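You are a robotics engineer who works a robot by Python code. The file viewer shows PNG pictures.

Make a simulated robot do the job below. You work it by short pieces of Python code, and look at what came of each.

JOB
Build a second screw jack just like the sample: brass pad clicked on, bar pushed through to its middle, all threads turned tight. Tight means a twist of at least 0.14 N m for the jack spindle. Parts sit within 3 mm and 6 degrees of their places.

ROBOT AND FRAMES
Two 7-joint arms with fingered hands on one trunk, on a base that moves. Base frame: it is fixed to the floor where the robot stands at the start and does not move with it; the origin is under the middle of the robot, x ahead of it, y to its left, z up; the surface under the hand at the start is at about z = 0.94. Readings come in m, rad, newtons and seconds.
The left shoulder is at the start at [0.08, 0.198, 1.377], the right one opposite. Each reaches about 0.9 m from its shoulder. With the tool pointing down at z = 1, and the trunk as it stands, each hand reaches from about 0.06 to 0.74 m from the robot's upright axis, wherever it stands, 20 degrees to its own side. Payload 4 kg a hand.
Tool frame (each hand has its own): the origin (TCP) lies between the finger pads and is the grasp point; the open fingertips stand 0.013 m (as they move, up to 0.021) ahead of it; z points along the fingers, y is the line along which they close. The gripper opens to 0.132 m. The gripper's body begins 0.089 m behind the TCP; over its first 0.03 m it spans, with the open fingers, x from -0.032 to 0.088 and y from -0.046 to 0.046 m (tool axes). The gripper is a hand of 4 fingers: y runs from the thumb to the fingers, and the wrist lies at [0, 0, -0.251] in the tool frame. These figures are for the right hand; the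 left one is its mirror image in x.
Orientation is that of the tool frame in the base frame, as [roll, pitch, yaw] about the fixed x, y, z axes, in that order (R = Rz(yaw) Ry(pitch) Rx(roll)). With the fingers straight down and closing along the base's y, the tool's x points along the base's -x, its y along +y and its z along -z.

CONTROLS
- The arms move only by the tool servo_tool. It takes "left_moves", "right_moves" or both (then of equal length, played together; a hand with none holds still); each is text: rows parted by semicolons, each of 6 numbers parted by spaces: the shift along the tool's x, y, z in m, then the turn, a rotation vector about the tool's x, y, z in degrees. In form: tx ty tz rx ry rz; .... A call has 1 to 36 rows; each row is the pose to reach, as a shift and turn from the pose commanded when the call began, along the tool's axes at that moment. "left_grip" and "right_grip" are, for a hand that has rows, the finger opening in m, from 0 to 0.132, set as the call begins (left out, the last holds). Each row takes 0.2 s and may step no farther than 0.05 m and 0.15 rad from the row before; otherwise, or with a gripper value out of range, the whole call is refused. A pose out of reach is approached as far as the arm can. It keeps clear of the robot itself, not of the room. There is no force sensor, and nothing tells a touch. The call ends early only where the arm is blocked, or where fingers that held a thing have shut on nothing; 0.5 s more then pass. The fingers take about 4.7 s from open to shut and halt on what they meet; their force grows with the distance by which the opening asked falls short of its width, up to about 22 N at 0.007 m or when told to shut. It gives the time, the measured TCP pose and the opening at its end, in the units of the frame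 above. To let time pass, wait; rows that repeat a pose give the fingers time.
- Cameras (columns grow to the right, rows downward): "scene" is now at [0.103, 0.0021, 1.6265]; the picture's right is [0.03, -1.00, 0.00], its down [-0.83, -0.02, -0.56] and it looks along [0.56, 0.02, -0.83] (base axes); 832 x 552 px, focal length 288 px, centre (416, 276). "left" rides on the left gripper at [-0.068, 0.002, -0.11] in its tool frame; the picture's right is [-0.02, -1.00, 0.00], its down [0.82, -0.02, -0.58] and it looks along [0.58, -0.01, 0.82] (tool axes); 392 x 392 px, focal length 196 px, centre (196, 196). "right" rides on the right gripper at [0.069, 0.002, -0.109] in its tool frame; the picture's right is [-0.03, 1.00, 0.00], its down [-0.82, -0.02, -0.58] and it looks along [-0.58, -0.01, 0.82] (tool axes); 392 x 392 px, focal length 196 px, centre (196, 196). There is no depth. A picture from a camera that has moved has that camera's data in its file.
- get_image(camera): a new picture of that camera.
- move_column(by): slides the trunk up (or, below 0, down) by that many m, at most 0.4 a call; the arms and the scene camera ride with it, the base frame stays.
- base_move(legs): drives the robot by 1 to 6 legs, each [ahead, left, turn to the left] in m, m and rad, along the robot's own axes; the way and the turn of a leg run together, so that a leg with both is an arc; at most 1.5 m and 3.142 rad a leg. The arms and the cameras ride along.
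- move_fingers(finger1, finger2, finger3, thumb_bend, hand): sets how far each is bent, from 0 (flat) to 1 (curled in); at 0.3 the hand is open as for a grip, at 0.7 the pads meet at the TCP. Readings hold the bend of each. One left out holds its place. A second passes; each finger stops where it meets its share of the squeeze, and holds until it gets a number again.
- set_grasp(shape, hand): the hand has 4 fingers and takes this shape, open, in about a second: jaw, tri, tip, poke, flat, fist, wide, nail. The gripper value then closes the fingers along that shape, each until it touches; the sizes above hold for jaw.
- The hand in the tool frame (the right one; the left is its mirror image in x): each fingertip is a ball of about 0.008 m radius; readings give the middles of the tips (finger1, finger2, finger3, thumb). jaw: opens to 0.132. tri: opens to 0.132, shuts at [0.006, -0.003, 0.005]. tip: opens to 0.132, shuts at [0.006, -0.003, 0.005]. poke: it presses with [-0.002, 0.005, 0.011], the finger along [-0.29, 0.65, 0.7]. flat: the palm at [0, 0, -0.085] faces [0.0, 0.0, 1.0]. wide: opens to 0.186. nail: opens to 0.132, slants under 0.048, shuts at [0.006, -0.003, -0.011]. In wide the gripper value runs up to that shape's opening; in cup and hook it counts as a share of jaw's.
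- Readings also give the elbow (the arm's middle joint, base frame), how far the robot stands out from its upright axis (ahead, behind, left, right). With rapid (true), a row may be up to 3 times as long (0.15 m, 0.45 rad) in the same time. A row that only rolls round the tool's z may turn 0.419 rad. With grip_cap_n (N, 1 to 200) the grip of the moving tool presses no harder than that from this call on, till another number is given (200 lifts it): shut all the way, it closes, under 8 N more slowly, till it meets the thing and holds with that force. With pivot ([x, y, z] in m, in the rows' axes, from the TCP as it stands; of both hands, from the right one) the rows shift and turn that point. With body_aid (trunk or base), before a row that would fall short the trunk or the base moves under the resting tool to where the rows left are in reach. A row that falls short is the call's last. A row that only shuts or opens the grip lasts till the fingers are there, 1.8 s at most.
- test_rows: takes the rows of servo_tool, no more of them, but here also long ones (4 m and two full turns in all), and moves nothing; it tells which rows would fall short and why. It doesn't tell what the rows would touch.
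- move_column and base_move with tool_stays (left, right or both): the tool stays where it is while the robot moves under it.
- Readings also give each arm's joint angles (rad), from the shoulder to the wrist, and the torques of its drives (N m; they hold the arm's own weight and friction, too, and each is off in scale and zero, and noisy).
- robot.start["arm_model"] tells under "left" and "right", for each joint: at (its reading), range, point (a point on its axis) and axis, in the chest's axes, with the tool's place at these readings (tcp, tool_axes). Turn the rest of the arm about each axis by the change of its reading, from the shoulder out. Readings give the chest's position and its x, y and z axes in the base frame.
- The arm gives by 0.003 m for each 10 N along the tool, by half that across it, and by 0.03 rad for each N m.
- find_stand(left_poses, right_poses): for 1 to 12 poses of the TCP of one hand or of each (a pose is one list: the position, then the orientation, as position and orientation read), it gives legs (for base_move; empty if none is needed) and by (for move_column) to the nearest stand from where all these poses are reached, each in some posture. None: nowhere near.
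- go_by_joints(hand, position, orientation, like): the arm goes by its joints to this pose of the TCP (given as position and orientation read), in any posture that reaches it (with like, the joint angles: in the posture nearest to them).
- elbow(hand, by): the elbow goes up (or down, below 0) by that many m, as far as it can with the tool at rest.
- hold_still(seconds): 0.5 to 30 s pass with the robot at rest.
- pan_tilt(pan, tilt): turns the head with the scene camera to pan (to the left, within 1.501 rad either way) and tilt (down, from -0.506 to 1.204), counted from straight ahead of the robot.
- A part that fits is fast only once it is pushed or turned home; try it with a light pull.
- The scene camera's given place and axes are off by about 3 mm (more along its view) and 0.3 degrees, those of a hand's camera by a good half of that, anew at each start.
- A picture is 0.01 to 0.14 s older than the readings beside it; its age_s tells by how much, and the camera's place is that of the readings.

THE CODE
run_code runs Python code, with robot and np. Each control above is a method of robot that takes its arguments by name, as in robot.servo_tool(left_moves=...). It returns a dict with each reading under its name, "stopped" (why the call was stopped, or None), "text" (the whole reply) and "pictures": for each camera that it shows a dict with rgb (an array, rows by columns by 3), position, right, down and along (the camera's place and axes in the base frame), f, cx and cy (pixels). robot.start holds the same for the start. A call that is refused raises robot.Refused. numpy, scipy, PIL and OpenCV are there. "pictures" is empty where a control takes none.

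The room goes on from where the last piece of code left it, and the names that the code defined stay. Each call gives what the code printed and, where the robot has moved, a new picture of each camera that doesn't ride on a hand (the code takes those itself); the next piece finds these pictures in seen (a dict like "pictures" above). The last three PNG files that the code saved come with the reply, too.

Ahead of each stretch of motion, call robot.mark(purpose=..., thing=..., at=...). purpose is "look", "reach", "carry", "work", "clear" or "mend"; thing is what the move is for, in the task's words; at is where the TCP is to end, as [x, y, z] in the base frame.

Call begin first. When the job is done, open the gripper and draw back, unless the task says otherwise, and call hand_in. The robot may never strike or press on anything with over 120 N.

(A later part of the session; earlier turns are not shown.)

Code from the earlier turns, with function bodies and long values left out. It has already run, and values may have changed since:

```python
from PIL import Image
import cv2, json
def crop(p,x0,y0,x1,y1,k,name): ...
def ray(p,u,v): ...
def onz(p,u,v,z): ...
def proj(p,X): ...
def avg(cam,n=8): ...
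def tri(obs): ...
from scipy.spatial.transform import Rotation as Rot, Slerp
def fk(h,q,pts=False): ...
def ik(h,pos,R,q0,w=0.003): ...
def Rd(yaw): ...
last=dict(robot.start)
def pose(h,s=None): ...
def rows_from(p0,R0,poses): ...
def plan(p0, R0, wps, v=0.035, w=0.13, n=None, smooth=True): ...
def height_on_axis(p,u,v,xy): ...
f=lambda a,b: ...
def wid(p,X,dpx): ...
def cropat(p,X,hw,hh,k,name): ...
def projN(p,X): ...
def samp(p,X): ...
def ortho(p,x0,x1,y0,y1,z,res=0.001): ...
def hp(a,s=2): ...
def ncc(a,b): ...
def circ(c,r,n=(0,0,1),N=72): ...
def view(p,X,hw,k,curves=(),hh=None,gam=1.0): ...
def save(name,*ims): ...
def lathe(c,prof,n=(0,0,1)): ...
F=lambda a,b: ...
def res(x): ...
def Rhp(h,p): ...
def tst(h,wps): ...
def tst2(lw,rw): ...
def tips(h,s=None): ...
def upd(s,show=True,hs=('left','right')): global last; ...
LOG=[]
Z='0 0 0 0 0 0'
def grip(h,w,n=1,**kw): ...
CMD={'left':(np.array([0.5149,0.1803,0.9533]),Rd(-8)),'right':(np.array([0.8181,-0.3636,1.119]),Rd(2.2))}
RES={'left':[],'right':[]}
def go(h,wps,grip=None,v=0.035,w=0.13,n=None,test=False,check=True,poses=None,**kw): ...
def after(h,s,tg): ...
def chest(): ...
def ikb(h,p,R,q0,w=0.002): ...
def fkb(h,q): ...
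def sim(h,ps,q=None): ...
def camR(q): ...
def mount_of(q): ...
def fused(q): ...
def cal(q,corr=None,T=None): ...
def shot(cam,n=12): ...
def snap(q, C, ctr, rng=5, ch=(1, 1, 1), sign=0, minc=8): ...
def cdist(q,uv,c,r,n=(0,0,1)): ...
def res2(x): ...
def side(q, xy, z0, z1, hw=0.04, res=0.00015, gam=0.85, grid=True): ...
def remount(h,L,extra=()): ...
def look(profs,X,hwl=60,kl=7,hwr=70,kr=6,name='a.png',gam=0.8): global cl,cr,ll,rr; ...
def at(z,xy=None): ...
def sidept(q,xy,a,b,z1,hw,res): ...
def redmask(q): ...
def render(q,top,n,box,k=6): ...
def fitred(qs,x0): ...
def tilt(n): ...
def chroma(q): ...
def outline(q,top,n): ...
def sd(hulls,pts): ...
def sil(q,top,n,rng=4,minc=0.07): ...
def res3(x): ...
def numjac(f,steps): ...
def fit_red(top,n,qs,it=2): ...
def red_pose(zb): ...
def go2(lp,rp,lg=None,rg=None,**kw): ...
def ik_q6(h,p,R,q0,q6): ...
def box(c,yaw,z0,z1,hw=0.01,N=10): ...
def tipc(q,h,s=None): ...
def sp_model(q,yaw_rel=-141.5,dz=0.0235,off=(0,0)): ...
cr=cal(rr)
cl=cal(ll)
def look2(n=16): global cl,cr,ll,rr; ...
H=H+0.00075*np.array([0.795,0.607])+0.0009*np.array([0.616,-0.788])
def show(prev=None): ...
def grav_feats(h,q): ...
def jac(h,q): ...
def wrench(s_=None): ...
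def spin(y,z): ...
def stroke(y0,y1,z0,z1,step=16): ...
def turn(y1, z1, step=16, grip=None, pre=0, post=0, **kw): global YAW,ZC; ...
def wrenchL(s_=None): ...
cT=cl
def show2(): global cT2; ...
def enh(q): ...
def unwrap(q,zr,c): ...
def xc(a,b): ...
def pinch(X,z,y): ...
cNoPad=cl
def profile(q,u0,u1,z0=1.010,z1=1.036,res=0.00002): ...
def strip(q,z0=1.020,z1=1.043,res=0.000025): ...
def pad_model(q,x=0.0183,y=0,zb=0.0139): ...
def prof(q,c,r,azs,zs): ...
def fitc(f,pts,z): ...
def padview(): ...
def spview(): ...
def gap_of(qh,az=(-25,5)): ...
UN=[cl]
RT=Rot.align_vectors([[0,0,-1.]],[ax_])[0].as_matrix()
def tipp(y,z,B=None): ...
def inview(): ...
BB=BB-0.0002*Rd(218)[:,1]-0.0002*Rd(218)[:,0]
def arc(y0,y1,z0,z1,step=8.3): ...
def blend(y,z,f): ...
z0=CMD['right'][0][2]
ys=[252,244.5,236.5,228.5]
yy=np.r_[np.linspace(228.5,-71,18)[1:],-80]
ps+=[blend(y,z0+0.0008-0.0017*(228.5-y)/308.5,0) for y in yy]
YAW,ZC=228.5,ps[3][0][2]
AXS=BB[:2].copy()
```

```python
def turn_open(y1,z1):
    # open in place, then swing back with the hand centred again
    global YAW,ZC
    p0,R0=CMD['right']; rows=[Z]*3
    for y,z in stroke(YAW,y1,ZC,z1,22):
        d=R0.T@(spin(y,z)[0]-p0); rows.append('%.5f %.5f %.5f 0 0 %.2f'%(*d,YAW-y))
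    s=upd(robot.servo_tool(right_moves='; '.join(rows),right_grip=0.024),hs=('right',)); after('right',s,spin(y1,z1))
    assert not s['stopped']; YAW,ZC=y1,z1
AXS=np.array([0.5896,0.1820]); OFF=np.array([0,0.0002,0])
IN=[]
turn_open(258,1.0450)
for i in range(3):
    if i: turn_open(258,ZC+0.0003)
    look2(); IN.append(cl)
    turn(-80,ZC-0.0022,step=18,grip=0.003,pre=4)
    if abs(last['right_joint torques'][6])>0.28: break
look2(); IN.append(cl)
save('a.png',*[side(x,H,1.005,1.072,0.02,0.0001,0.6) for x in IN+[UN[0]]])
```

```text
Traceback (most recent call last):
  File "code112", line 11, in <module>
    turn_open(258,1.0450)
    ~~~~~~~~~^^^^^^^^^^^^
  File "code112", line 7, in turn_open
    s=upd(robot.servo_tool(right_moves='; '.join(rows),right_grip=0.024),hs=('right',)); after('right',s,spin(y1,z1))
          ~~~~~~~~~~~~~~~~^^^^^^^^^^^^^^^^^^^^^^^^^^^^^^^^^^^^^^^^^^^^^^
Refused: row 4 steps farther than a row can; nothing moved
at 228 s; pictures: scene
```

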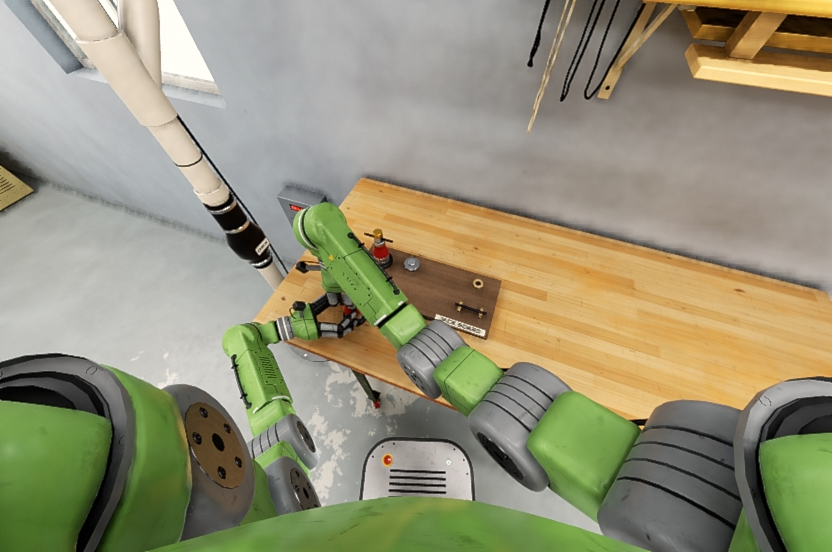

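```python
turn(258,1.0450,step=22,grip=0.024,pre=3)
for i in range(3):
    if i: turn(258,ZC+0.0003,step=22,grip=0.024,pre=3)
    look2(); IN.append(cl)
    turn(-80,ZC-0.0022,step=18,grip=0.003,pre=4)
    if abs(last['right_joint torques'][6])>0.28: break
look2(); IN.append(cl)
save('a.png',*[side(x,H,1.005,1.072,0.02,0.0001,0.6) for x in IN+[UN[0]]])
```

```text
t 232.5 stopped None chest [0.1674, -0.087, 1.4333]
right [0.5906, 0.182, 1.0448] [3.139, 0.003, 1.361] w 0.0244 q [-0.791, 0.408, 0.939, 0.407, 2.37, 2.187, -2.731] tau [-0.85, 13.41, 15.82, 6.19, -0.09, 0.06, 0.03]
right meas-cmd mm/deg [ 0.8   0.04 -0.2  -0.2  -0.11 -0.02]
wrench [-0.58 -0.24  0.31 -0.08 -0.11 -0.03]
t 238.6 stopped None chest [0.1678, -0.0865, 1.4329]
right [0.5922, 0.1814, 1.0424] [3.141, 0.002, 1.742] w 0.0028 q [-0.789, 0.684, 0.101, 1.183, 2.086, 2.588, 2.883] tau [-1.13, 12.13, 11.49, 5.02, 0.28, 0.22, 0.07]
right meas-cmd mm/deg [ 2.4  -0.63 -0.4  -0.11 -0.05 -0.19]
wrench [-0.65  1.82 -4.92 -0.04 -0.03 -0.08]
t 243.7 stopped None chest [0.1679, -0.0862, 1.4329]
right [0.5922, 0.1816, 1.0421] [3.14, 0.003, 1.363] w 0.0243 q [-0.791, 0.412, 0.929, 0.407, 2.374, 2.178, -2.726] tau [0.06, 13.03, 14.98, 6.41, -0.03, 0.02, 0.05]
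right meas-cmd mm/deg [ 2.4  -0.36 -1.   -0.19 -0.05  0.09]
wrench [ 0.13 -0.14 -0.59  0.02  0.01 -0.06]
t 249.6 stopped None chest [0.1683, -0.0861, 1.4329]
right [0.5919, 0.1827, 1.0414] [3.138, 0.002, 1.744] w 0.0047 q [-0.791, 0.677, 0.106, 1.185, 2.094, 2.574, 2.894] tau [-1.8, 12.42, 13.38, 6.11, 0.65, 0.74, 0.09]
right meas-cmd mm/deg [ 2.1   0.67  0.5  -0.08 -0.22 -0.08]
wrench [-3.27  0.54 -0.86  0.03 -0.04 -0.1 ]
t 254.7 stopped None chest [0.1678, -0.0862, 1.4329]
right [0.5889, 0.1811, 1.0404] [3.137, 0.002, 1.361] w 0.0235 q [-0.791, 0.401, 0.932, 0.415, 2.374, 2.176, -2.724] tau [-0.03, 12.89, 14.89, 6.24, -0.04, 0.09, 0.08]
right meas-cmd mm/deg [-0.9  -0.86 -0.8  -0.17 -0.23 -0.02]
wrench [-0.13 -0.38 -0.63  0.    0.   -0.09]
t 260.6 stopped None chest [0.1693, -0.0864, 1.4325]
right [0.5899, 0.1829, 1.0381] [-3.141, 0.004, 1.74] w 0.008 q [-0.791, 0.679, 0.106, 1.171, 2.103, 2.564, 2.904] tau [0.35, 13.13, 13.02, 5.54, -0.41, -0.06, 0.13]
right meas-cmd mm/deg [ 0.1   0.87 -0.9  -0.23 -0.01 -0.31]
wrench [ 0.46 -1.42 -1.37 -0.06 -0.04 -0.14]
at 261 s; pictures: scene, a.png
```

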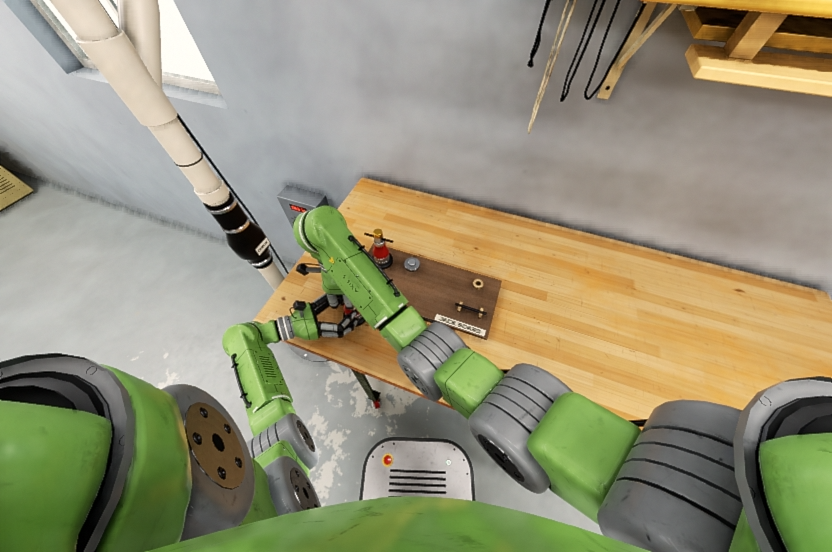

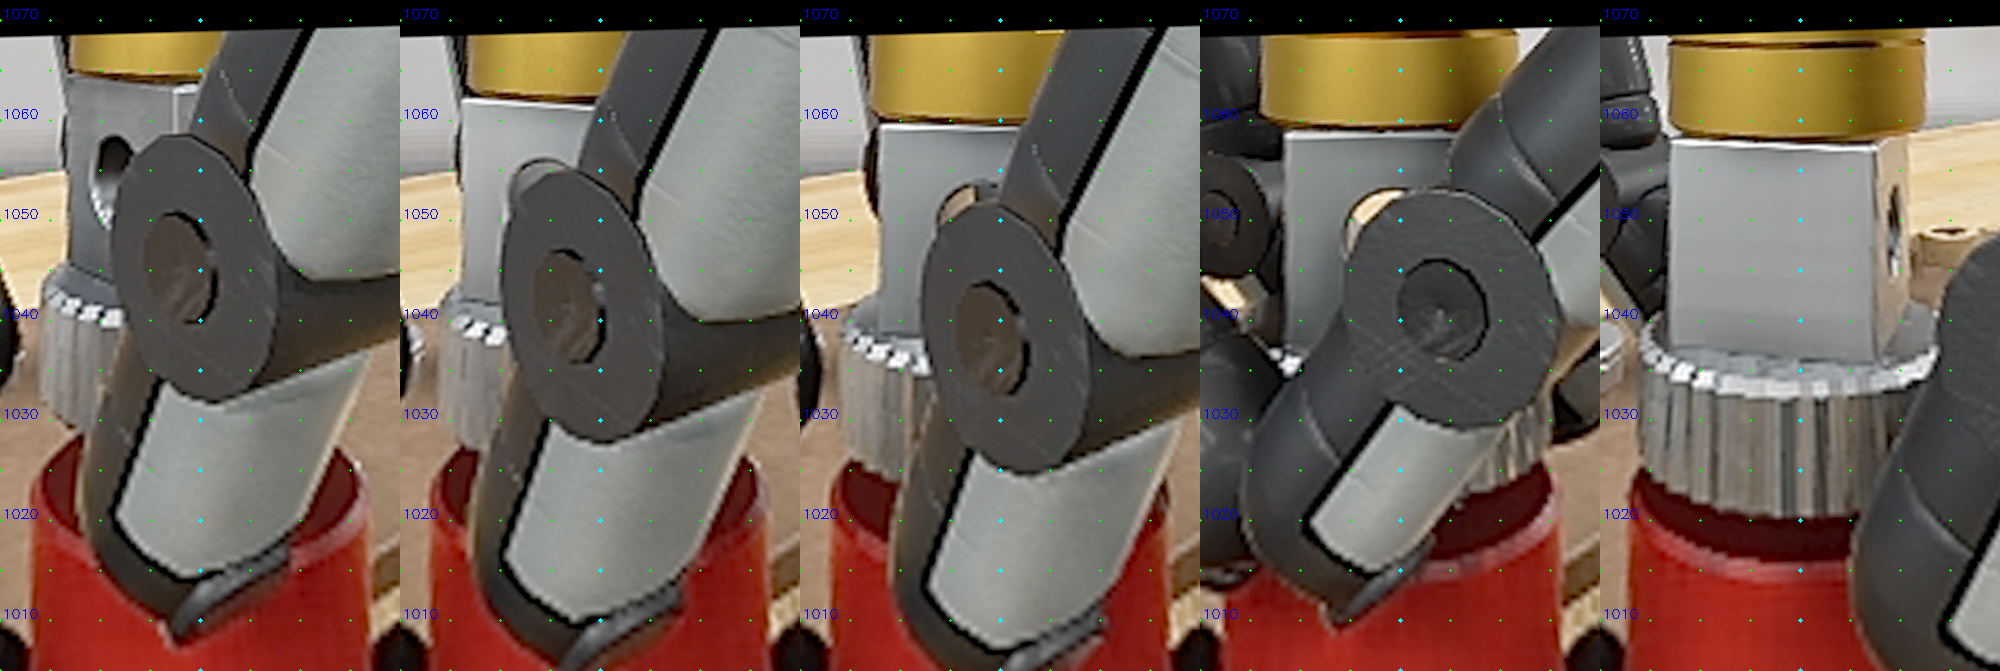

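```python
crA,clA=cr,cl; print(last['right_fingertips'],wrenchL())
turn(218,ZC+0.0010,step=22,grip=0.024,pre=3)
look2(); IN.append(cl)
save('b.png',*[side(x,H,1.005,1.072,0.024,0.0001,0.6) for x in IN[-3:]+[UN[0]]])
a,_=view(crA,[*AXS,1.05],60,6,gam=0.7); b,_=view(cr,[*AXS,1.05],60,6,gam=0.7); c_,_=view(clA,[*H,1.03],70,5,gam=0.6)
save('a.png',a,b,c_)
```

```text
[[0.0185, 0.0055, 0.0024], [-0.0176, 0.0133, 0.0059], [-0.0185, -0.0094, 0.0024], [0.0183, -0.0055, 0.002]] [-2.42  0.67 -7.75 -0.13 -0.11  0.37]
t 265.2 stopped None chest [0.1698, -0.0868, 1.4325]
right [0.5914, 0.1804, 1.0387] [3.138, 0.006, 0.666] w 0.025 q [-0.791, 0.431, 0.803, 0.56, 2.327, 2.257, -2.082] tau [-0.19, 12.71, 15.57, 6.43, 0.0, -0.03, -0.03]
right meas-cmd mm/deg [ 1.68 -1.44 -1.3  -0.37  0.14  0.16]
wrench [-0.1  -0.12 -0.44  0.03 -0.01  0.02]
origin 133 137 k 6
origin 132 136 k 6
origin 125 40 k 5
at 265 s; pictures: scene, b.png
```

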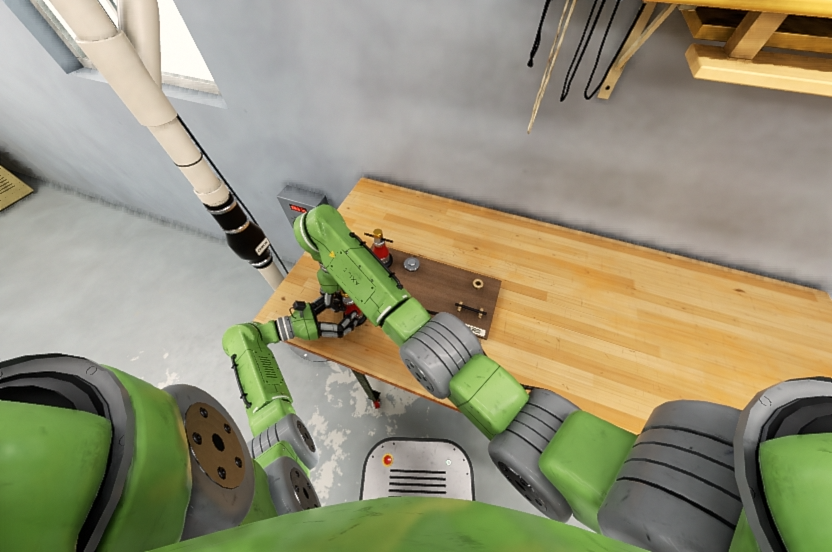

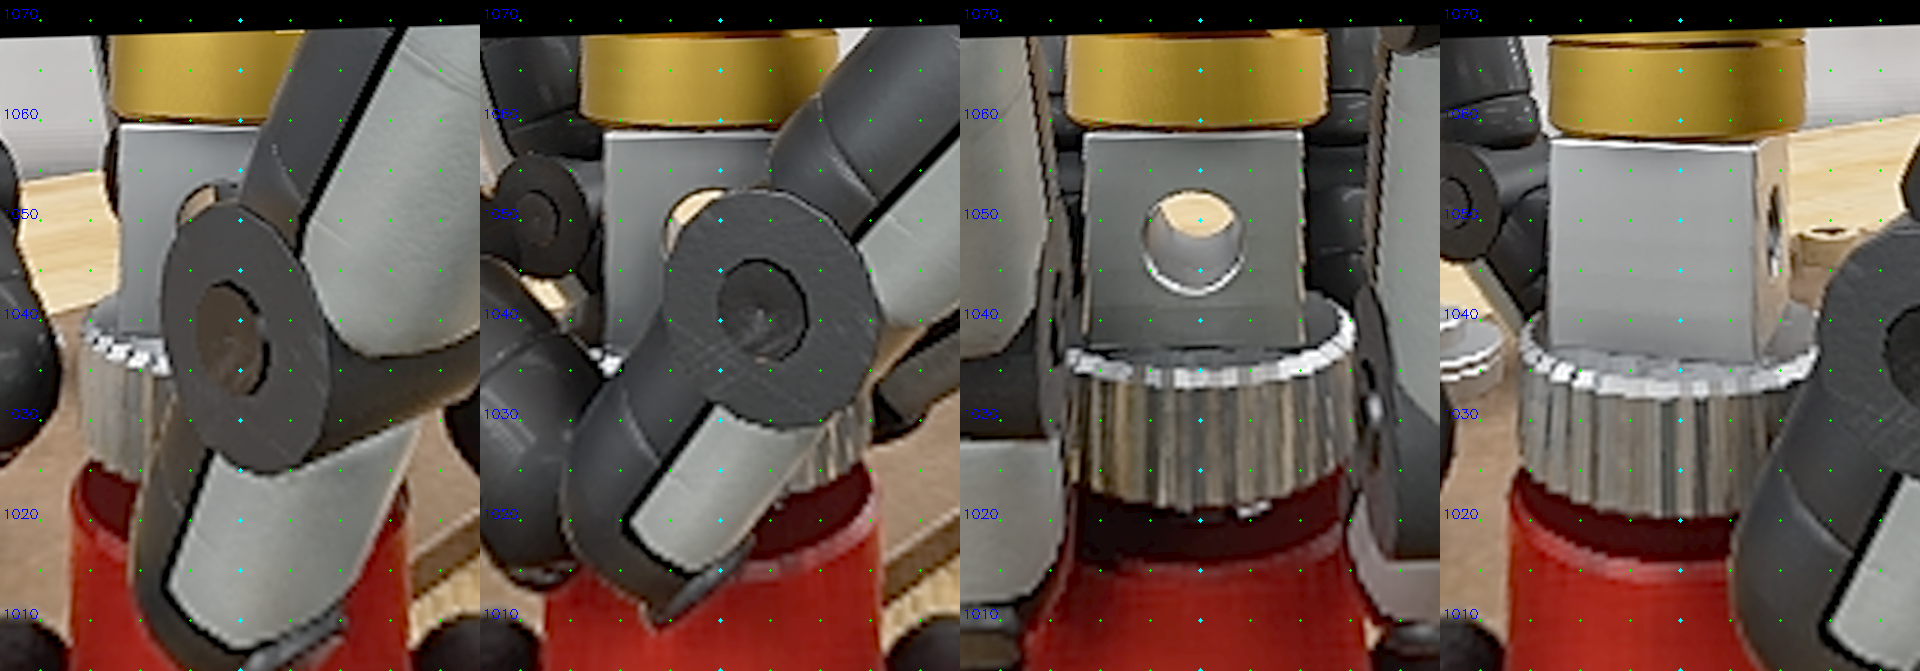

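```python
save('a.png',a,b,c_)
save('c.png',*[side(x,H,0.925,1.04,0.04,0.00017,0.6) for x in [IN[-3],IN[-2],IN[-1],UN[0]]])
```

```text
at 265 s; pictures: c.png
```

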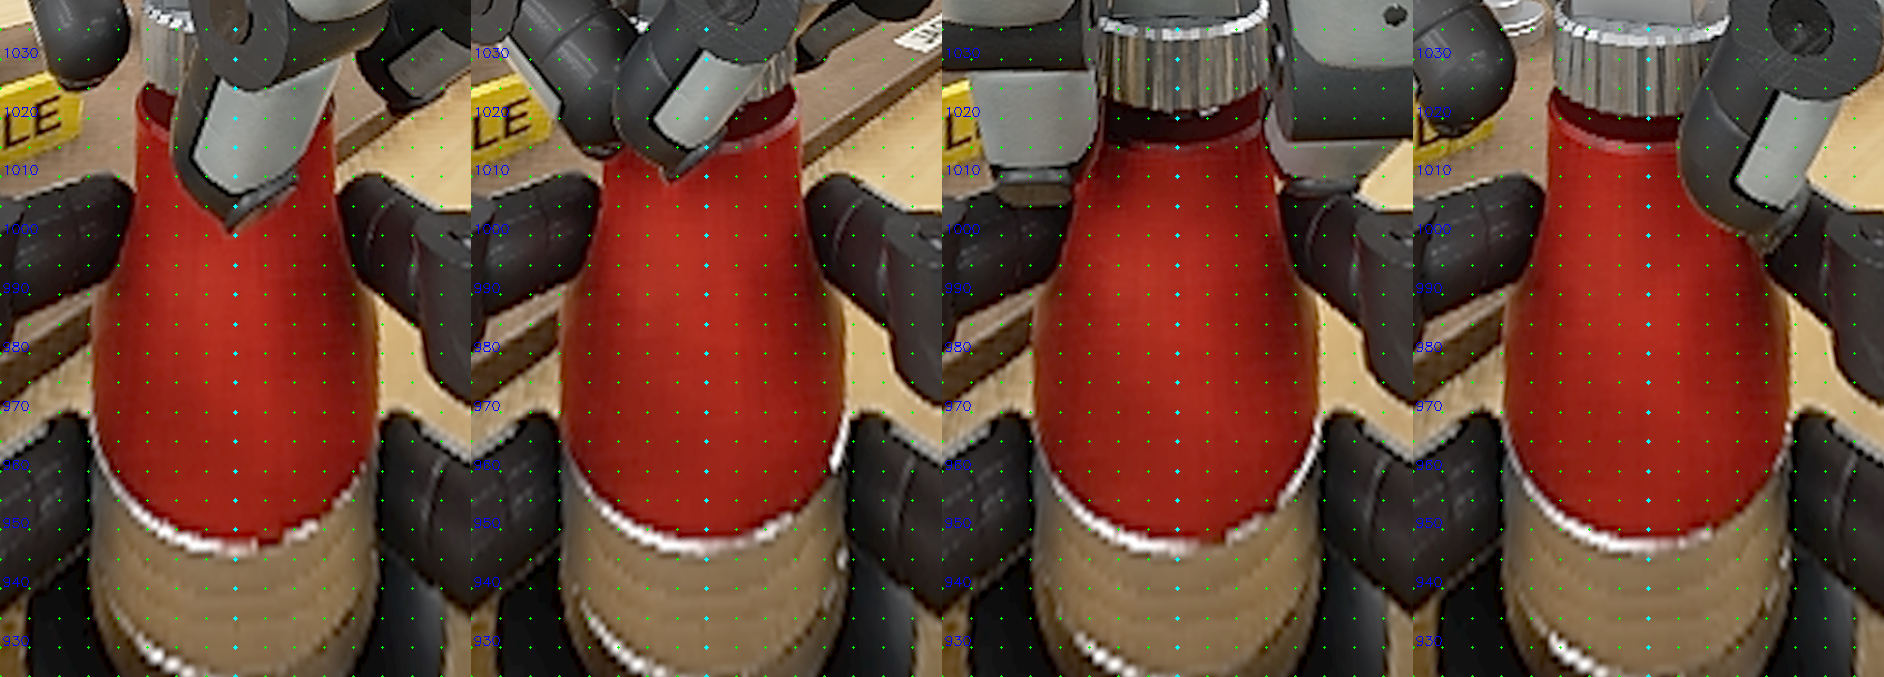

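```python
a,_=view(crA,[*AXS,1.05],60,7,gam=0.7)
p,R=cr['tcp']
b,fb=view(cr,[*AXS,1.05],60,7,[circ([p[0],p[1],1.0403],0.0154)],gam=0.7)
save('a.png',a,b); print(p,CMD['right'][0],last['right_fingertips'])
print(np.array(RES['right'][-12:]).mean(0))
```

```text
origin 133 137 k 7
origin 132 136 k 7
[0.59066555 0.18129011 1.03930189] [0.58972313 0.1818424  1.04      ] [[0.0177, 0.0199, 0.0047], [-0.0178, 0.0194, 0.005], [-0.0183, -0.0203, 0.0051], [0.0172, -0.0201, 0.0054]]
[ 1.11083723 -0.22884404 -0.44288514 -0.17643967 -0.03840551 -0.08638844]
at 265 s; pictures: a.png
```

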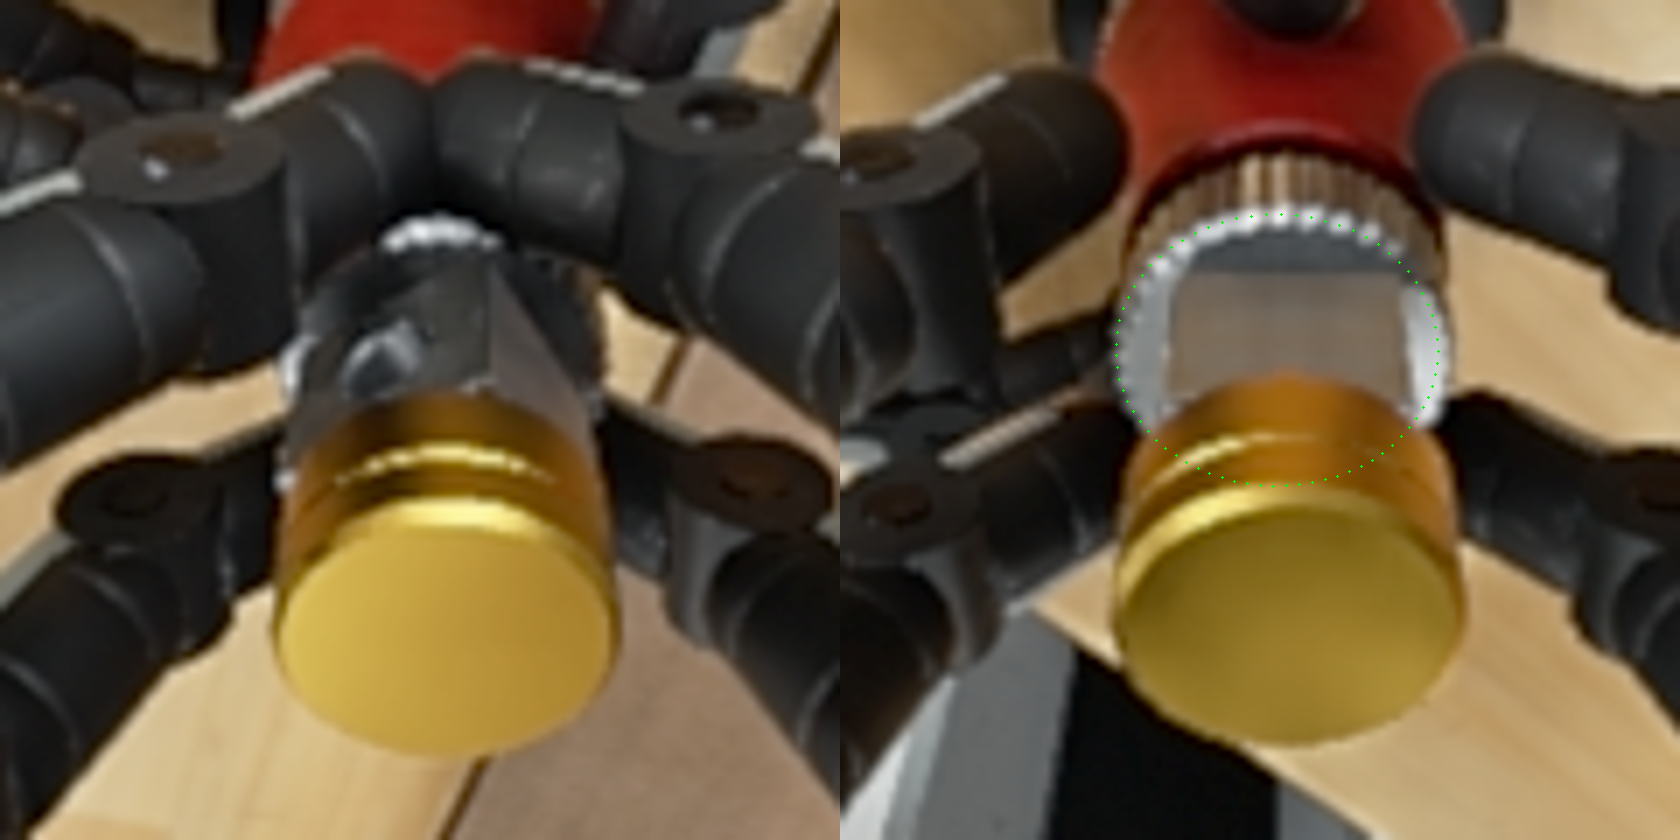

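```python
OFF=np.array([0,0.0005,0])
turn(38,ZC-0.0012,step=18,grip=0.003,pre=4)
look2(); IN.append(cl); crB=cr; print(last['right_fingertips'])
if abs(last['right_joint torques'][6])<0.28:
    turn(-80,ZC-0.0008,step=18)
    look2(); IN.append(cl); print(last['right_fingertips'])
save('b.png',*[side(x,H,1.005,1.072,0.024,0.0001,0.6) for x in IN[-3:]+[UN[0]]])
save('a.png',view(crB,[*AXS,1.05],60,6,gam=0.7)[0],view(cr,[*AXS,1.05],60,6,gam=0.7)[0])
```

```text
t 269.4 stopped None chest [0.1695, -0.0867, 1.4325]
right [0.5916, 0.1824, 1.0381] [3.139, 0.005, -2.468] w 0.0068 q [-0.789, 0.565, 0.351, 1.011, 2.175, 2.478, 0.897] tau [0.56, 12.16, 13.53, 5.37, -0.43, 0.48, 0.45]
right meas-cmd mm/deg [ 2.31  0.01 -0.7   0.29 -0.13  0.59]
wrench [-1.19 -3.13 -0.53 -0.03 -0.03 -0.46]
[[0.018, 0.0109, 0.0045], [-0.0179, 0.0076, 0.0038], [-0.0182, -0.0098, 0.0048], [0.0211, -0.0085, 0.0032]]
origin 135 136 k 6
origin 135 136 k 6
at 269 s; pictures: scene, b.png, a.png
```

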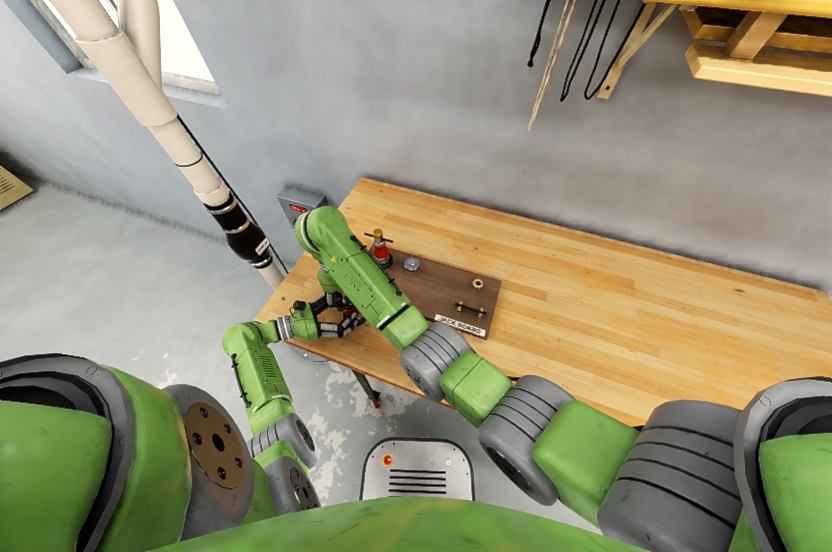

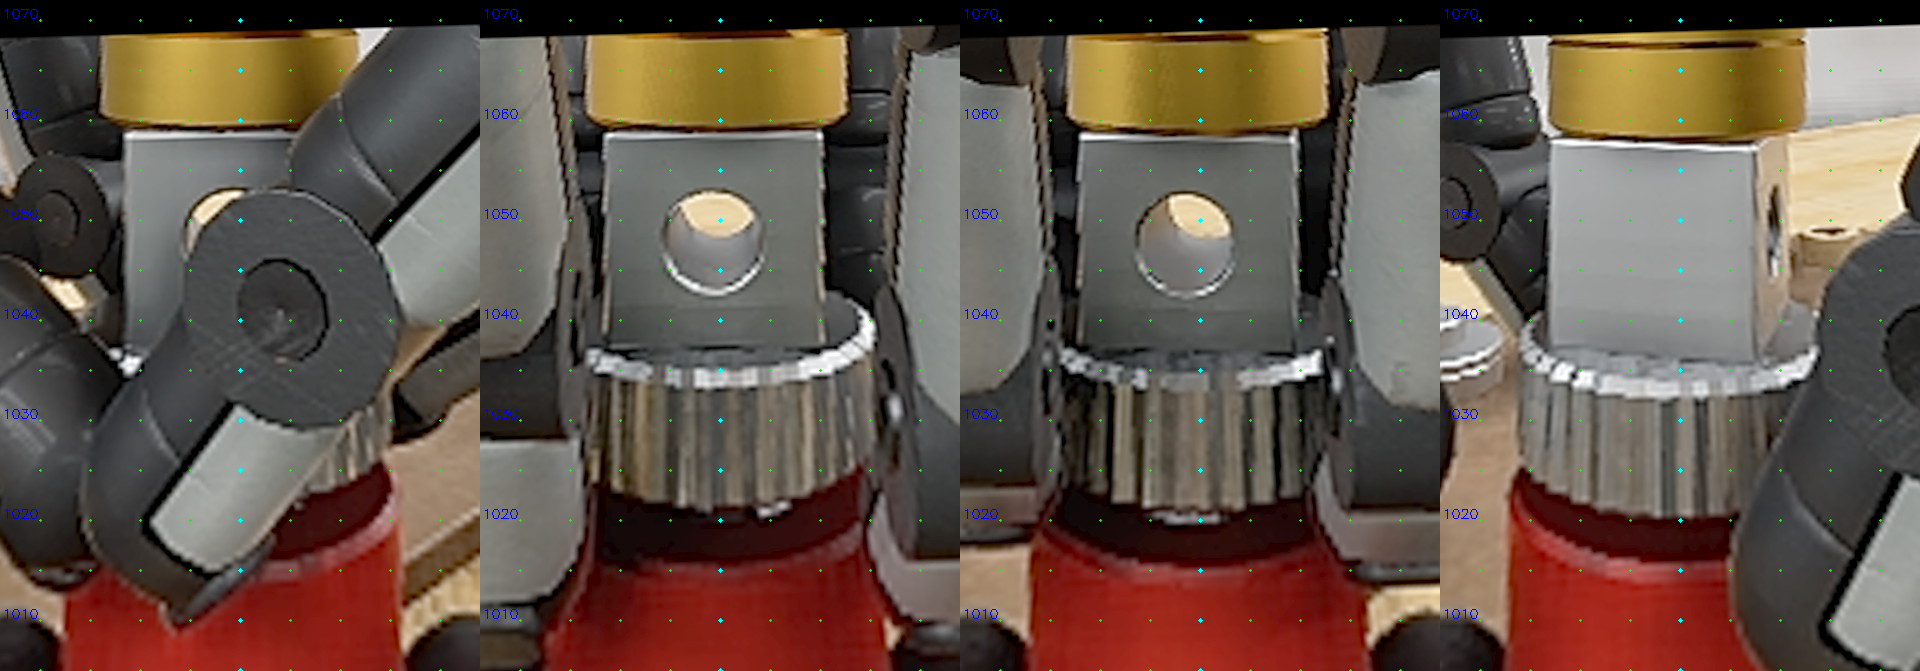

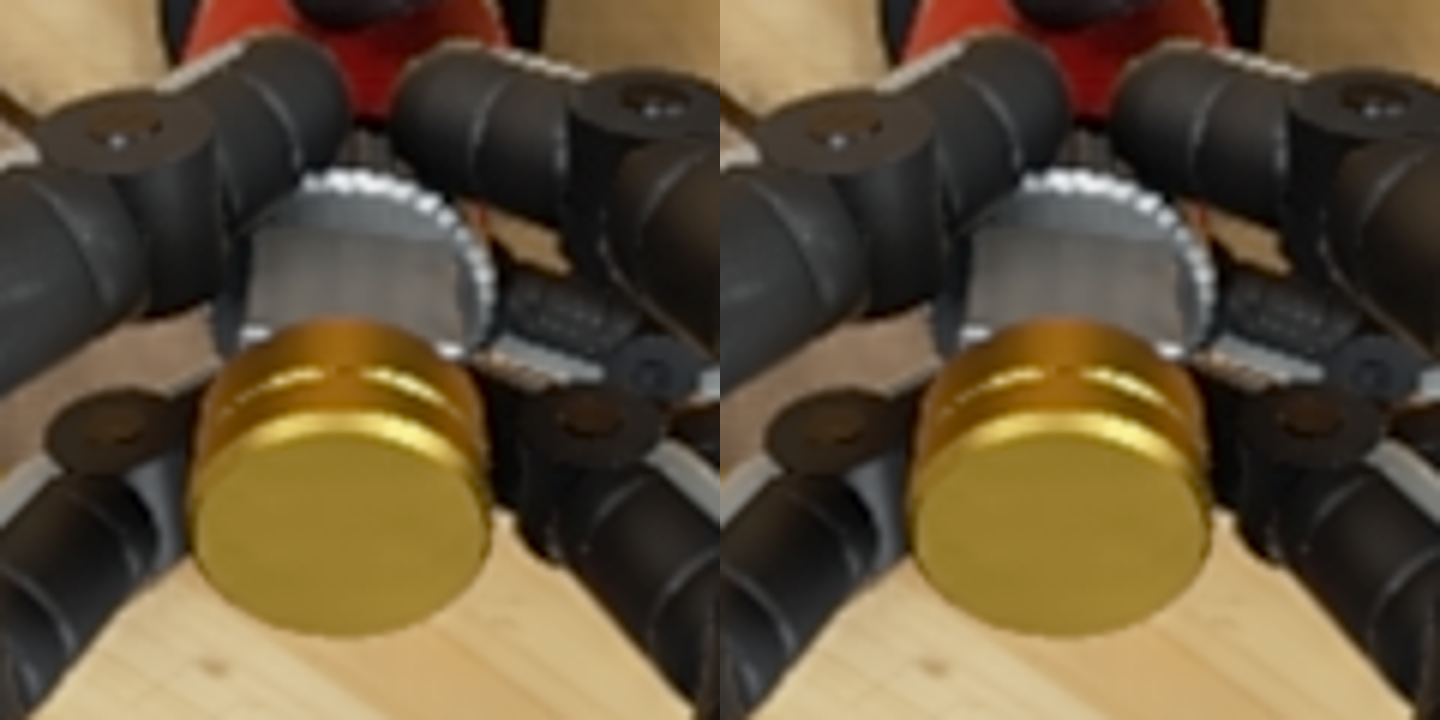

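```python
look2(40)
b,fb=view(cl,[*H,1.025],64,10,hh=40,gam=0.5)
save('a.png',b)
for s in LOG:
    if 135<s['t']<153: print(s['t'],s['right_position'],s['right_fingertips'])
print(last['left_fingertips'],last['left_width'],last['left_joint torques'])
for s in LOG[-22:]: print(s['t'],s['right_joint torques'][6],s['left_joint torques'],s['left_fingertips'][0],s['left_fingertips'][3])
```

```text
origin 130 80 k 10
136.8 [0.5912, 0.1801, 1.0411] [[0.0177, 0.0198, 0.0042], [-0.0176, 0.0205, 0.0056], [-0.0181, -0.0195, 0.0046], [0.0177, -0.0201, 0.0052]]
139.9 [0.5904, 0.1812, 1.0407] [[0.018, 0.0133, 0.0038], [-0.0185, 0.007, 0.003], [-0.018, -0.0071, 0.0031], [0.0185, -0.0104, 0.0036]]
141.5 [0.5906, 0.1824, 1.0411] [[0.018, 0.012, 0.0042], [-0.0185, 0.007, 0.003], [-0.018, -0.0071, 0.0031], [0.0192, -0.0087, 0.0039]]
142.0 [0.5906, 0.1824, 1.041] [[0.018, 0.012, 0.0042], [-0.0185, 0.007, 0.003], [-0.018, -0.0071, 0.0031], [0.0192, -0.0087, 0.0039]]
142.5 [0.5906, 0.1824, 1.041] [[0.018, 0.012, 0.0042], [-0.0185, 0.007, 0.003], [-0.018, -0.0071, 0.0031], [0.0192, -0.0087, 0.0039]]
144.0 [0.5913, 0.1822, 1.0394] [[0.018, 0.012, 0.0042], [-0.018, 0.0059, 0.0032], [-0.018, -0.0071, 0.0031], [0.0192, -0.0087, 0.0039]]
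146.3 [0.5904, 0.1818, 1.04] [[0.0176, 0.0124, 0.005], [-0.0184, 0.0048, 0.0029], [-0.018, -0.0071, 0.0031], [0.0201, -0.0079, 0.0038]]
149.9 [0.5903, 0.1823, 1.0395] [[0.018, 0.0107, 0.0038], [-0.0184, 0.0063, 0.0021], [-0.018, -0.0071, 0.0031], [0.0196, -0.0071, 0.0038]]
152.0 [0.5897, 0.1816, 1.0388] [[0.018, 0.0278, 0.006], [-0.018, 0.0281, 0.0045], [-0.0173, -0.0276, 0.0056], [0.0195, -0.0291, 0.0053]]
[[-0.0178, 0.0238, 0.004], [0.0176, 0.0282, 0.0037], [0.018, -0.0268, 0.004], [-0.0185, -0.024, 0.0037]] 0.0401 [-0.78, 6.29, 6.31, 4.08, -0.86, 0.14, -0.1]
184.9 -0.17 [-2.19, 4.96, 7.0, 4.64, -0.63, -0.15, -0.22] [-0.0179, 0.0261, 0.0045] [-0.0185, -0.0242, 0.0034]
190.0 -0.01 [-2.1, 5.39, 6.87, 4.19, -0.6, -0.39, -0.12] [-0.0179, 0.0261, 0.0045] [-0.0185, -0.0242, 0.0034]
195.5 -0.06 [-2.38, 4.95, 6.49, 4.2, -0.47, -0.58, -0.2] [-0.0179, 0.0261, 0.0045] [-0.018, -0.0249, 0.0033]
200.6 0.01 [-2.26, 4.79, 6.82, 4.37, -0.69, -0.38, -0.19] [-0.0181, 0.0242, 0.0039] [-0.018, -0.0249, 0.0033]
206.3 0.07 [-2.62, 4.94, 6.8, 4.35, -0.74, -0.34, -0.22] [-0.0181, 0.0242, 0.0039] [-0.018, -0.0249, 0.0033]
211.3 0.0 [-2.29, 4.96, 6.94, 4.31, -0.68, -0.26, -0.14] [-0.0181, 0.0242, 0.0039] [-0.018, -0.0238, 0.0037]
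216.4 0.03 [-2.08, 5.12, 6.94, 4.84, -0.73, -0.32, -0.19] [-0.0181, 0.0242, 0.0039] [-0.018, -0.0238, 0.0037]
217.3 0.01 [-1.72, 5.29, 7.1, 4.42, -0.73, -0.28, -0.19] [-0.0181, 0.0242, 0.0039] [-0.018, -0.0238, 0.0037]
218.2 -0.01 [-1.87, 5.14, 6.87, 4.39, -0.75, -0.31, -0.2] [-0.0181, 0.0242, 0.0039] [-0.018, -0.0238, 0.0037]
219.5 0.02 [-1.9, 5.1, 6.71, 4.5, -0.8, -0.32, -0.18] [-0.0181, 0.0242, 0.0039] [-0.018, -0.0238, 0.0037]
220.6 -0.02 [-2.03, 5.23, 6.85, 4.39, -0.67, -0.4, -0.24] [-0.0181, 0.0242, 0.0039] [-0.018, -0.0238, 0.0037]
222.3 -0.18 [-2.03, 5.36, 6.86, 4.22, -0.71, -0.38, -0.2] [-0.0181, 0.0242, 0.0039] [-0.018, -0.0238, 0.0037]
223.6 0.03 [-1.72, 5.87, 6.69, 4.25, -0.67, -0.4, -0.19] [-0.0181, 0.0242, 0.0039] [-0.018, -0.0238, 0.0037]
227.9 0.01 [-1.86, 5.02, 6.89, 4.51, -0.6, -0.3, -0.17] [-0.0181, 0.0242, 0.0039] [-0.018, -0.0238, 0.0037]
232.5 0.03 [-2.11, 5.24, 6.9, 4.19, -0.66, -0.3, -0.17] [-0.0181, 0.0242, 0.0039] [-0.018, -0.0238, 0.0037]
238.6 0.07 [-1.97, 5.35, 6.83, 4.31, -0.65, -0.34, -0.14] [-0.0181, 0.0242, 0.0039] [-0.018, -0.0241, 0.0044]
243.7 0.05 [-1.73, 5.31, 6.94, 4.83, -0.67, -0.2, -0.11] [-0.0181, 0.0242, 0.0039] [-0.0188, -0.0242, 0.0033]
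249.6 0.09 [-1.9, 5.79, 6.88, 4.4, -0.78, -0.13, -0.16] [-0.0181, 0.0242, 0.0039] [-0.0188, -0.0242, 0.0033]
254.7 0.08 [-2.41, 5.64, 6.39, 4.42, -0.73, -0.19, -0.22] [-0.0181, 0.0242, 0.0039] [-0.0177, -0.0235, 0.0025]
260.6 0.13 [-0.98, 5.26, 6.62, 4.06, -0.78, -0.22, -0.15] [-0.0183, 0.0247, 0.005] [-0.0177, -0.0235, 0.0025]
265.2 -0.03 [-1.22, 4.98, 6.5, 4.7, -0.79, -0.36, -0.17] [-0.0178, 0.0238, 0.004] [-0.0177, -0.0235, 0.0025]
269.4 0.45 [-0.78, 6.29, 6.31, 4.08, -0.86, 0.14, -0.1] [-0.0178, 0.0238, 0.004] [-0.0185, -0.024, 0.0037]
at 269 s; pictures: a.png
```

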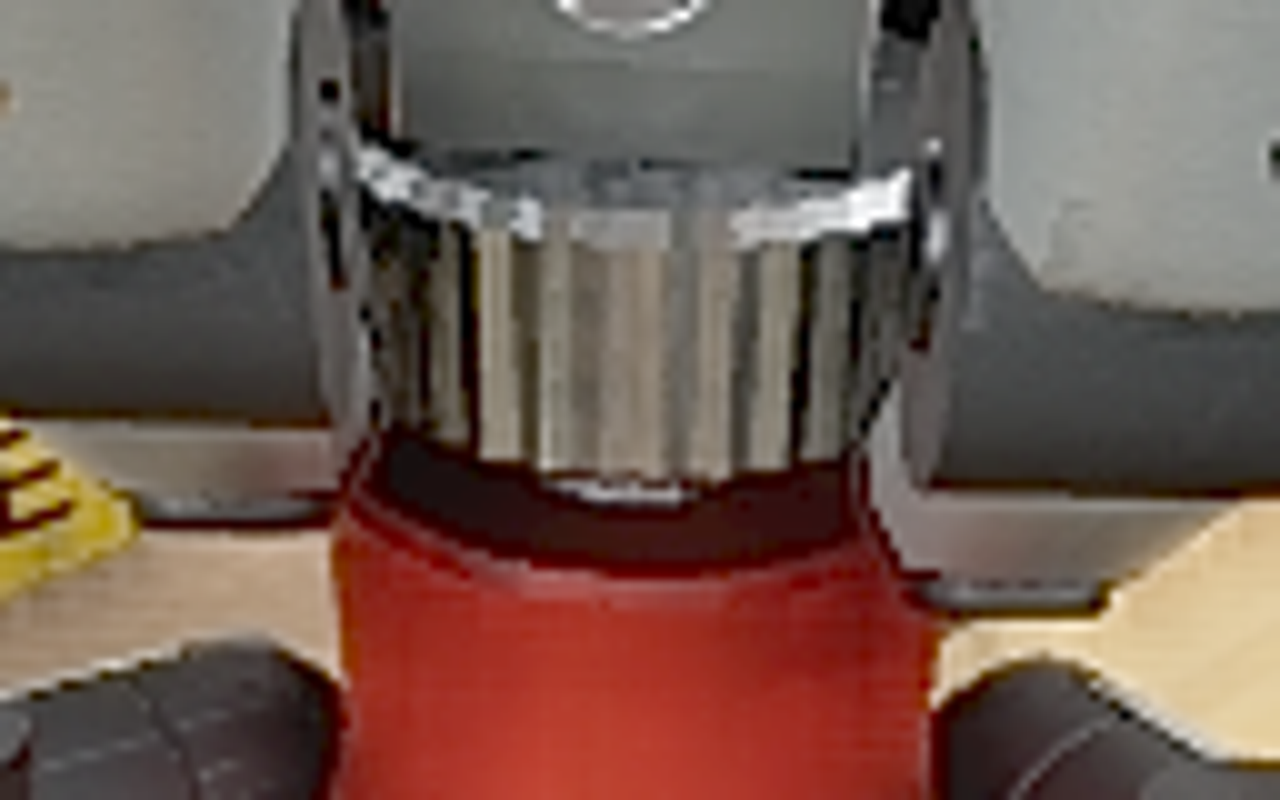

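```python
BC=np.array([0.669,-0.136]); bdir=np.array([np.cos(np.radians(82)),np.sin(np.radians(82))])
G0=BC-0.030*bdir
p0,R0=CMD['right']
robot.mark(purpose='reach',thing='bar',at=at(0.969,G0).tolist())
wps=[(at(1.093,AXS),Rd(40)),(at(1.098,AXS+[0.01,-0.04]),Rd(48)),(at(1.05,G0+[-0.008,0.04]),Rd(80)),(at(1.005,G0),Rd(82))]
ps=[(p0,Rd(39)),(p0,Rd(39.5)),(p0+[0,0,0.001],Rd(40))]+plan(p0+[0,0,0.001],Rd(40),wps,0.026,0.12,None)
go('right',None,poses=ps,test=True)
go('right',None,poses=ps,grip=0.026)
look2(24); cB0=cr; cHole=cl
a=np.array(Image.fromarray(cr['rgb']).resize((980,980),Image.BICUBIC))
save('a.png',a,side(cl,H,1.005,1.072,0.024,0.00007,0.6))
```

```text
every row is in reach
right fingertips at the last pose, as now bent (base frame): [[0.652, -0.182, 0.999], [0.66, -0.147, 1.0], [0.678, -0.149, 0.999], [0.671, -0.188, 1.001]]
t 274.6 stopped None chest [0.1679, -0.0877, 1.4334]
right [0.6654, -0.1654, 1.0049] [3.14, 0.0, -1.711] w 0.0253 q [-0.082, -0.401, 1.379, 0.85, 2.295, 2.311, -0.445] tau [-0.77, 6.81, 14.35, 6.22, -0.12, -0.01, 0.06]
right meas-cmd mm/deg [ 0.58  0.31 -0.1   0.01  0.09 -0.03]
at 275 s; pictures: scene, a.png
```

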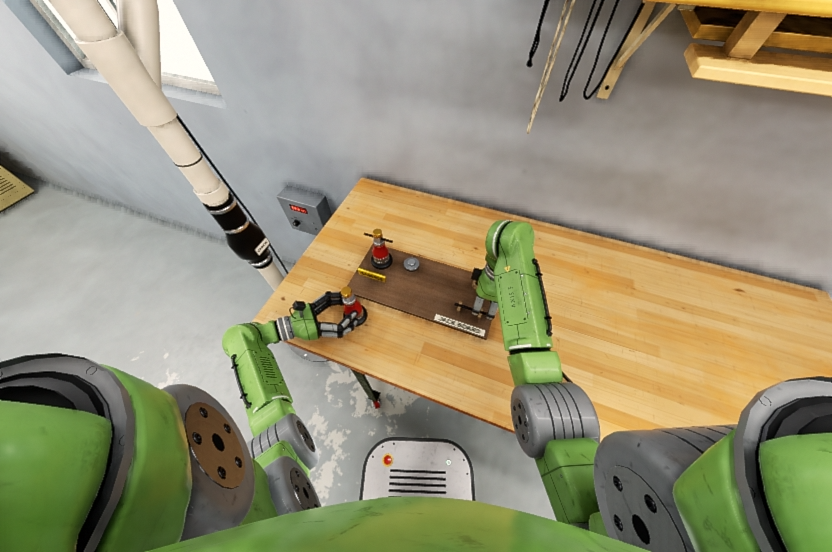

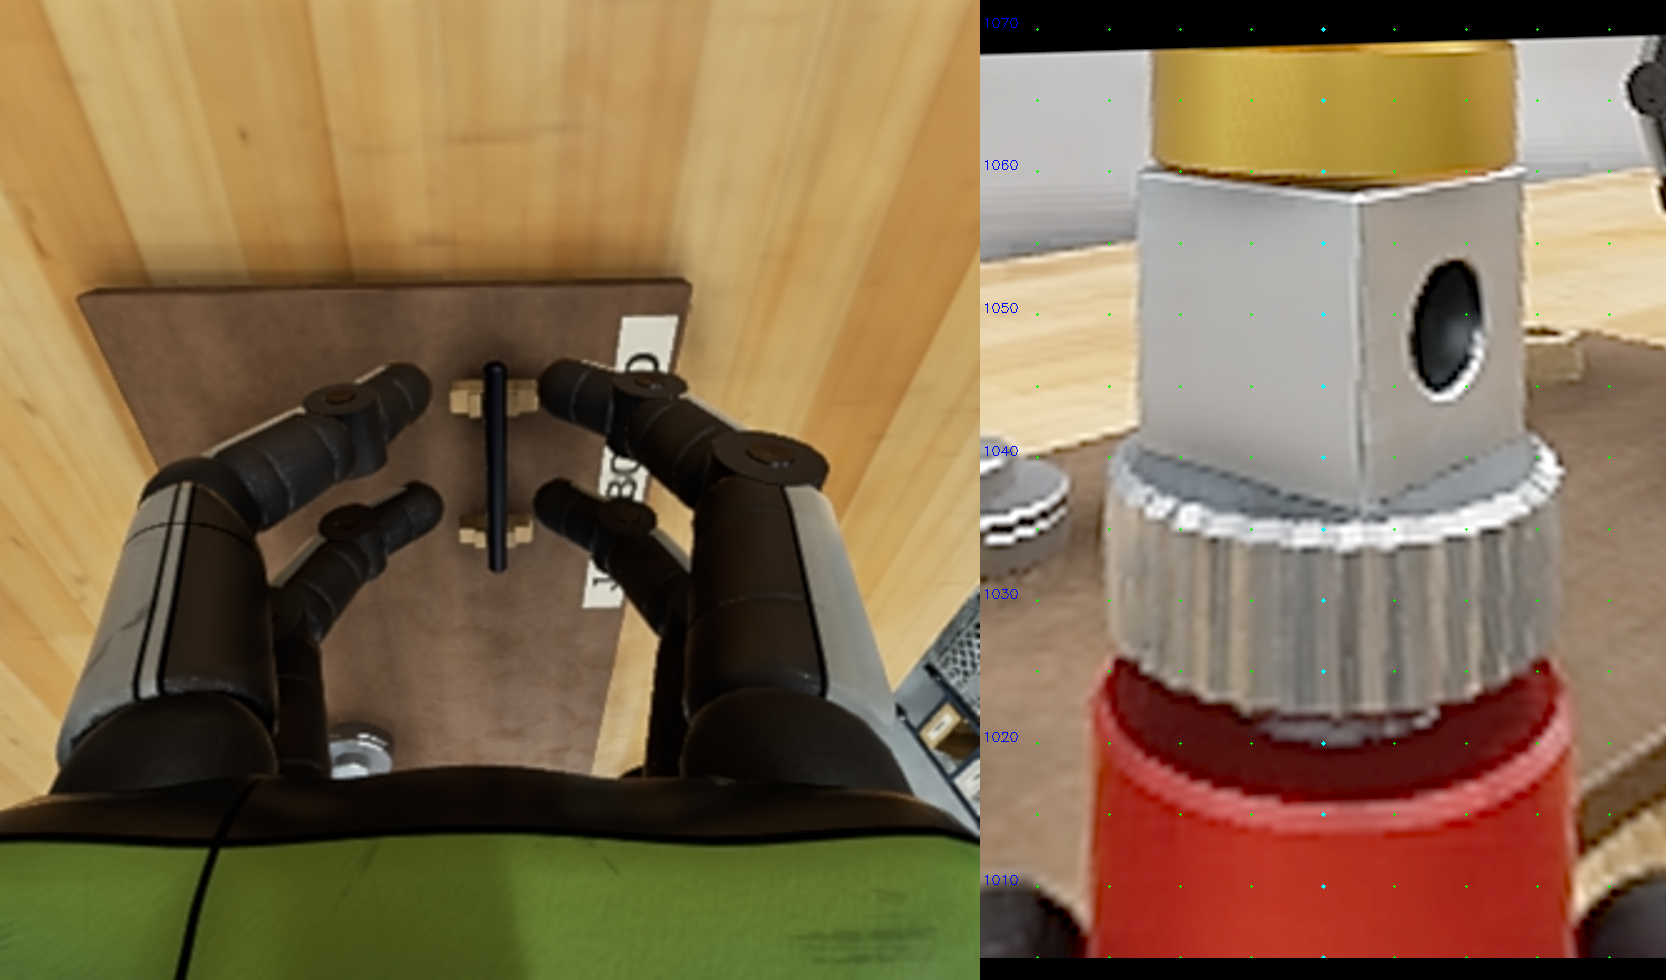

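```python
def unwrap(qh,r,z0,z1,az=60):
    a0=np.arctan2(qh['position'][1]-H[1],qh['position'][0]-H[0])
    A,Zz=np.meshgrid(a0+np.radians(np.linspace(-az,az,360)),np.linspace(z1,z0,200))
    rr_=r(Zz) if callable(r) else r
    G=np.stack([H[0]+rr_*np.cos(A),H[1]+rr_*np.sin(A),Zz],-1); uv=(projN(qh,G)-0.5).astype(np.float32)
    return cv2.remap(qh['rgb'].astype(np.float32),uv[...,0],uv[...,1],cv2.INTER_CUBIC)
rb=lambda z:np.interp(z,[0.974,0.988,1.006,1.025],[0.024,0.024,0.0175,0.0168])
ims=[]
for qh in [cT,cNoPad,UN[0],IN[-2],cHole]:
    u=unwrap(qh,rb,0.976,1.022)[...,0]; hp=cv2.GaussianBlur(u,(0,0),2.5)-cv2.GaussianBlur(u,(0,0),12)
    ims.append(np.repeat(np.clip(128+hp*40,0,255).astype(np.uint8)[...,None],3,-1))
save('a.png',*ims)
seq=[UN[0],UN[2],IN[-2],IN[-1],cHole]
print([x['state']['t'] for x in seq])
save('b.png',*[side(x,H,1.010,1.070,0.019,0.0001,0.6) for x in seq])
zs=np.arange(1.021,1.036,0.00002)
for qh in seq:
    a0=np.arctan2(qh['position'][1]-H[1],qh['position'][0]-H[0])
    out=[]
    for azr in ((-42,-32),(-12,8)):
        pr=prof(qh,H,0.016,a0+np.radians(np.linspace(*azr,13)),zs); r_=pr[:,0];g=pr[:,1]
        rim=zs[np.argmin(np.gradient(r_)[:300])]; cb=zs[300+np.argmax(np.gradient(g)[300:])]
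        out+=[rim,cb,1000*(cb-rim)]
    zz=np.arange(1.064,1.0688,0.00002); pr=prof(qh,H,0.013,a0+np.radians(np.linspace(-10,20,13)),zz)
    print(qh['state']['t'],np.round(out,4),zz[np.argmin(pr[:,0])].round(5))
```

```text
[168.1, 179.2, 265.2, 269.4, 274.6]
168.1 [1.025  1.0289 3.86   1.025  1.0291 4.06  ] 1.06818
179.2 [1.025  1.0307 5.68   1.0251 1.0309 5.86  ] 1.06426
265.2 [1.0229 1.0299 6.98   1.0248 1.0299 5.06  ] 1.06878
269.4 [1.0247 1.0296 4.98   1.0247 1.0285 3.84  ] 1.06872
274.6 [1.0255 1.0307 5.18   1.0251 1.0305 5.34  ] 1.064
at 275 s; pictures: a.png, b.png
```

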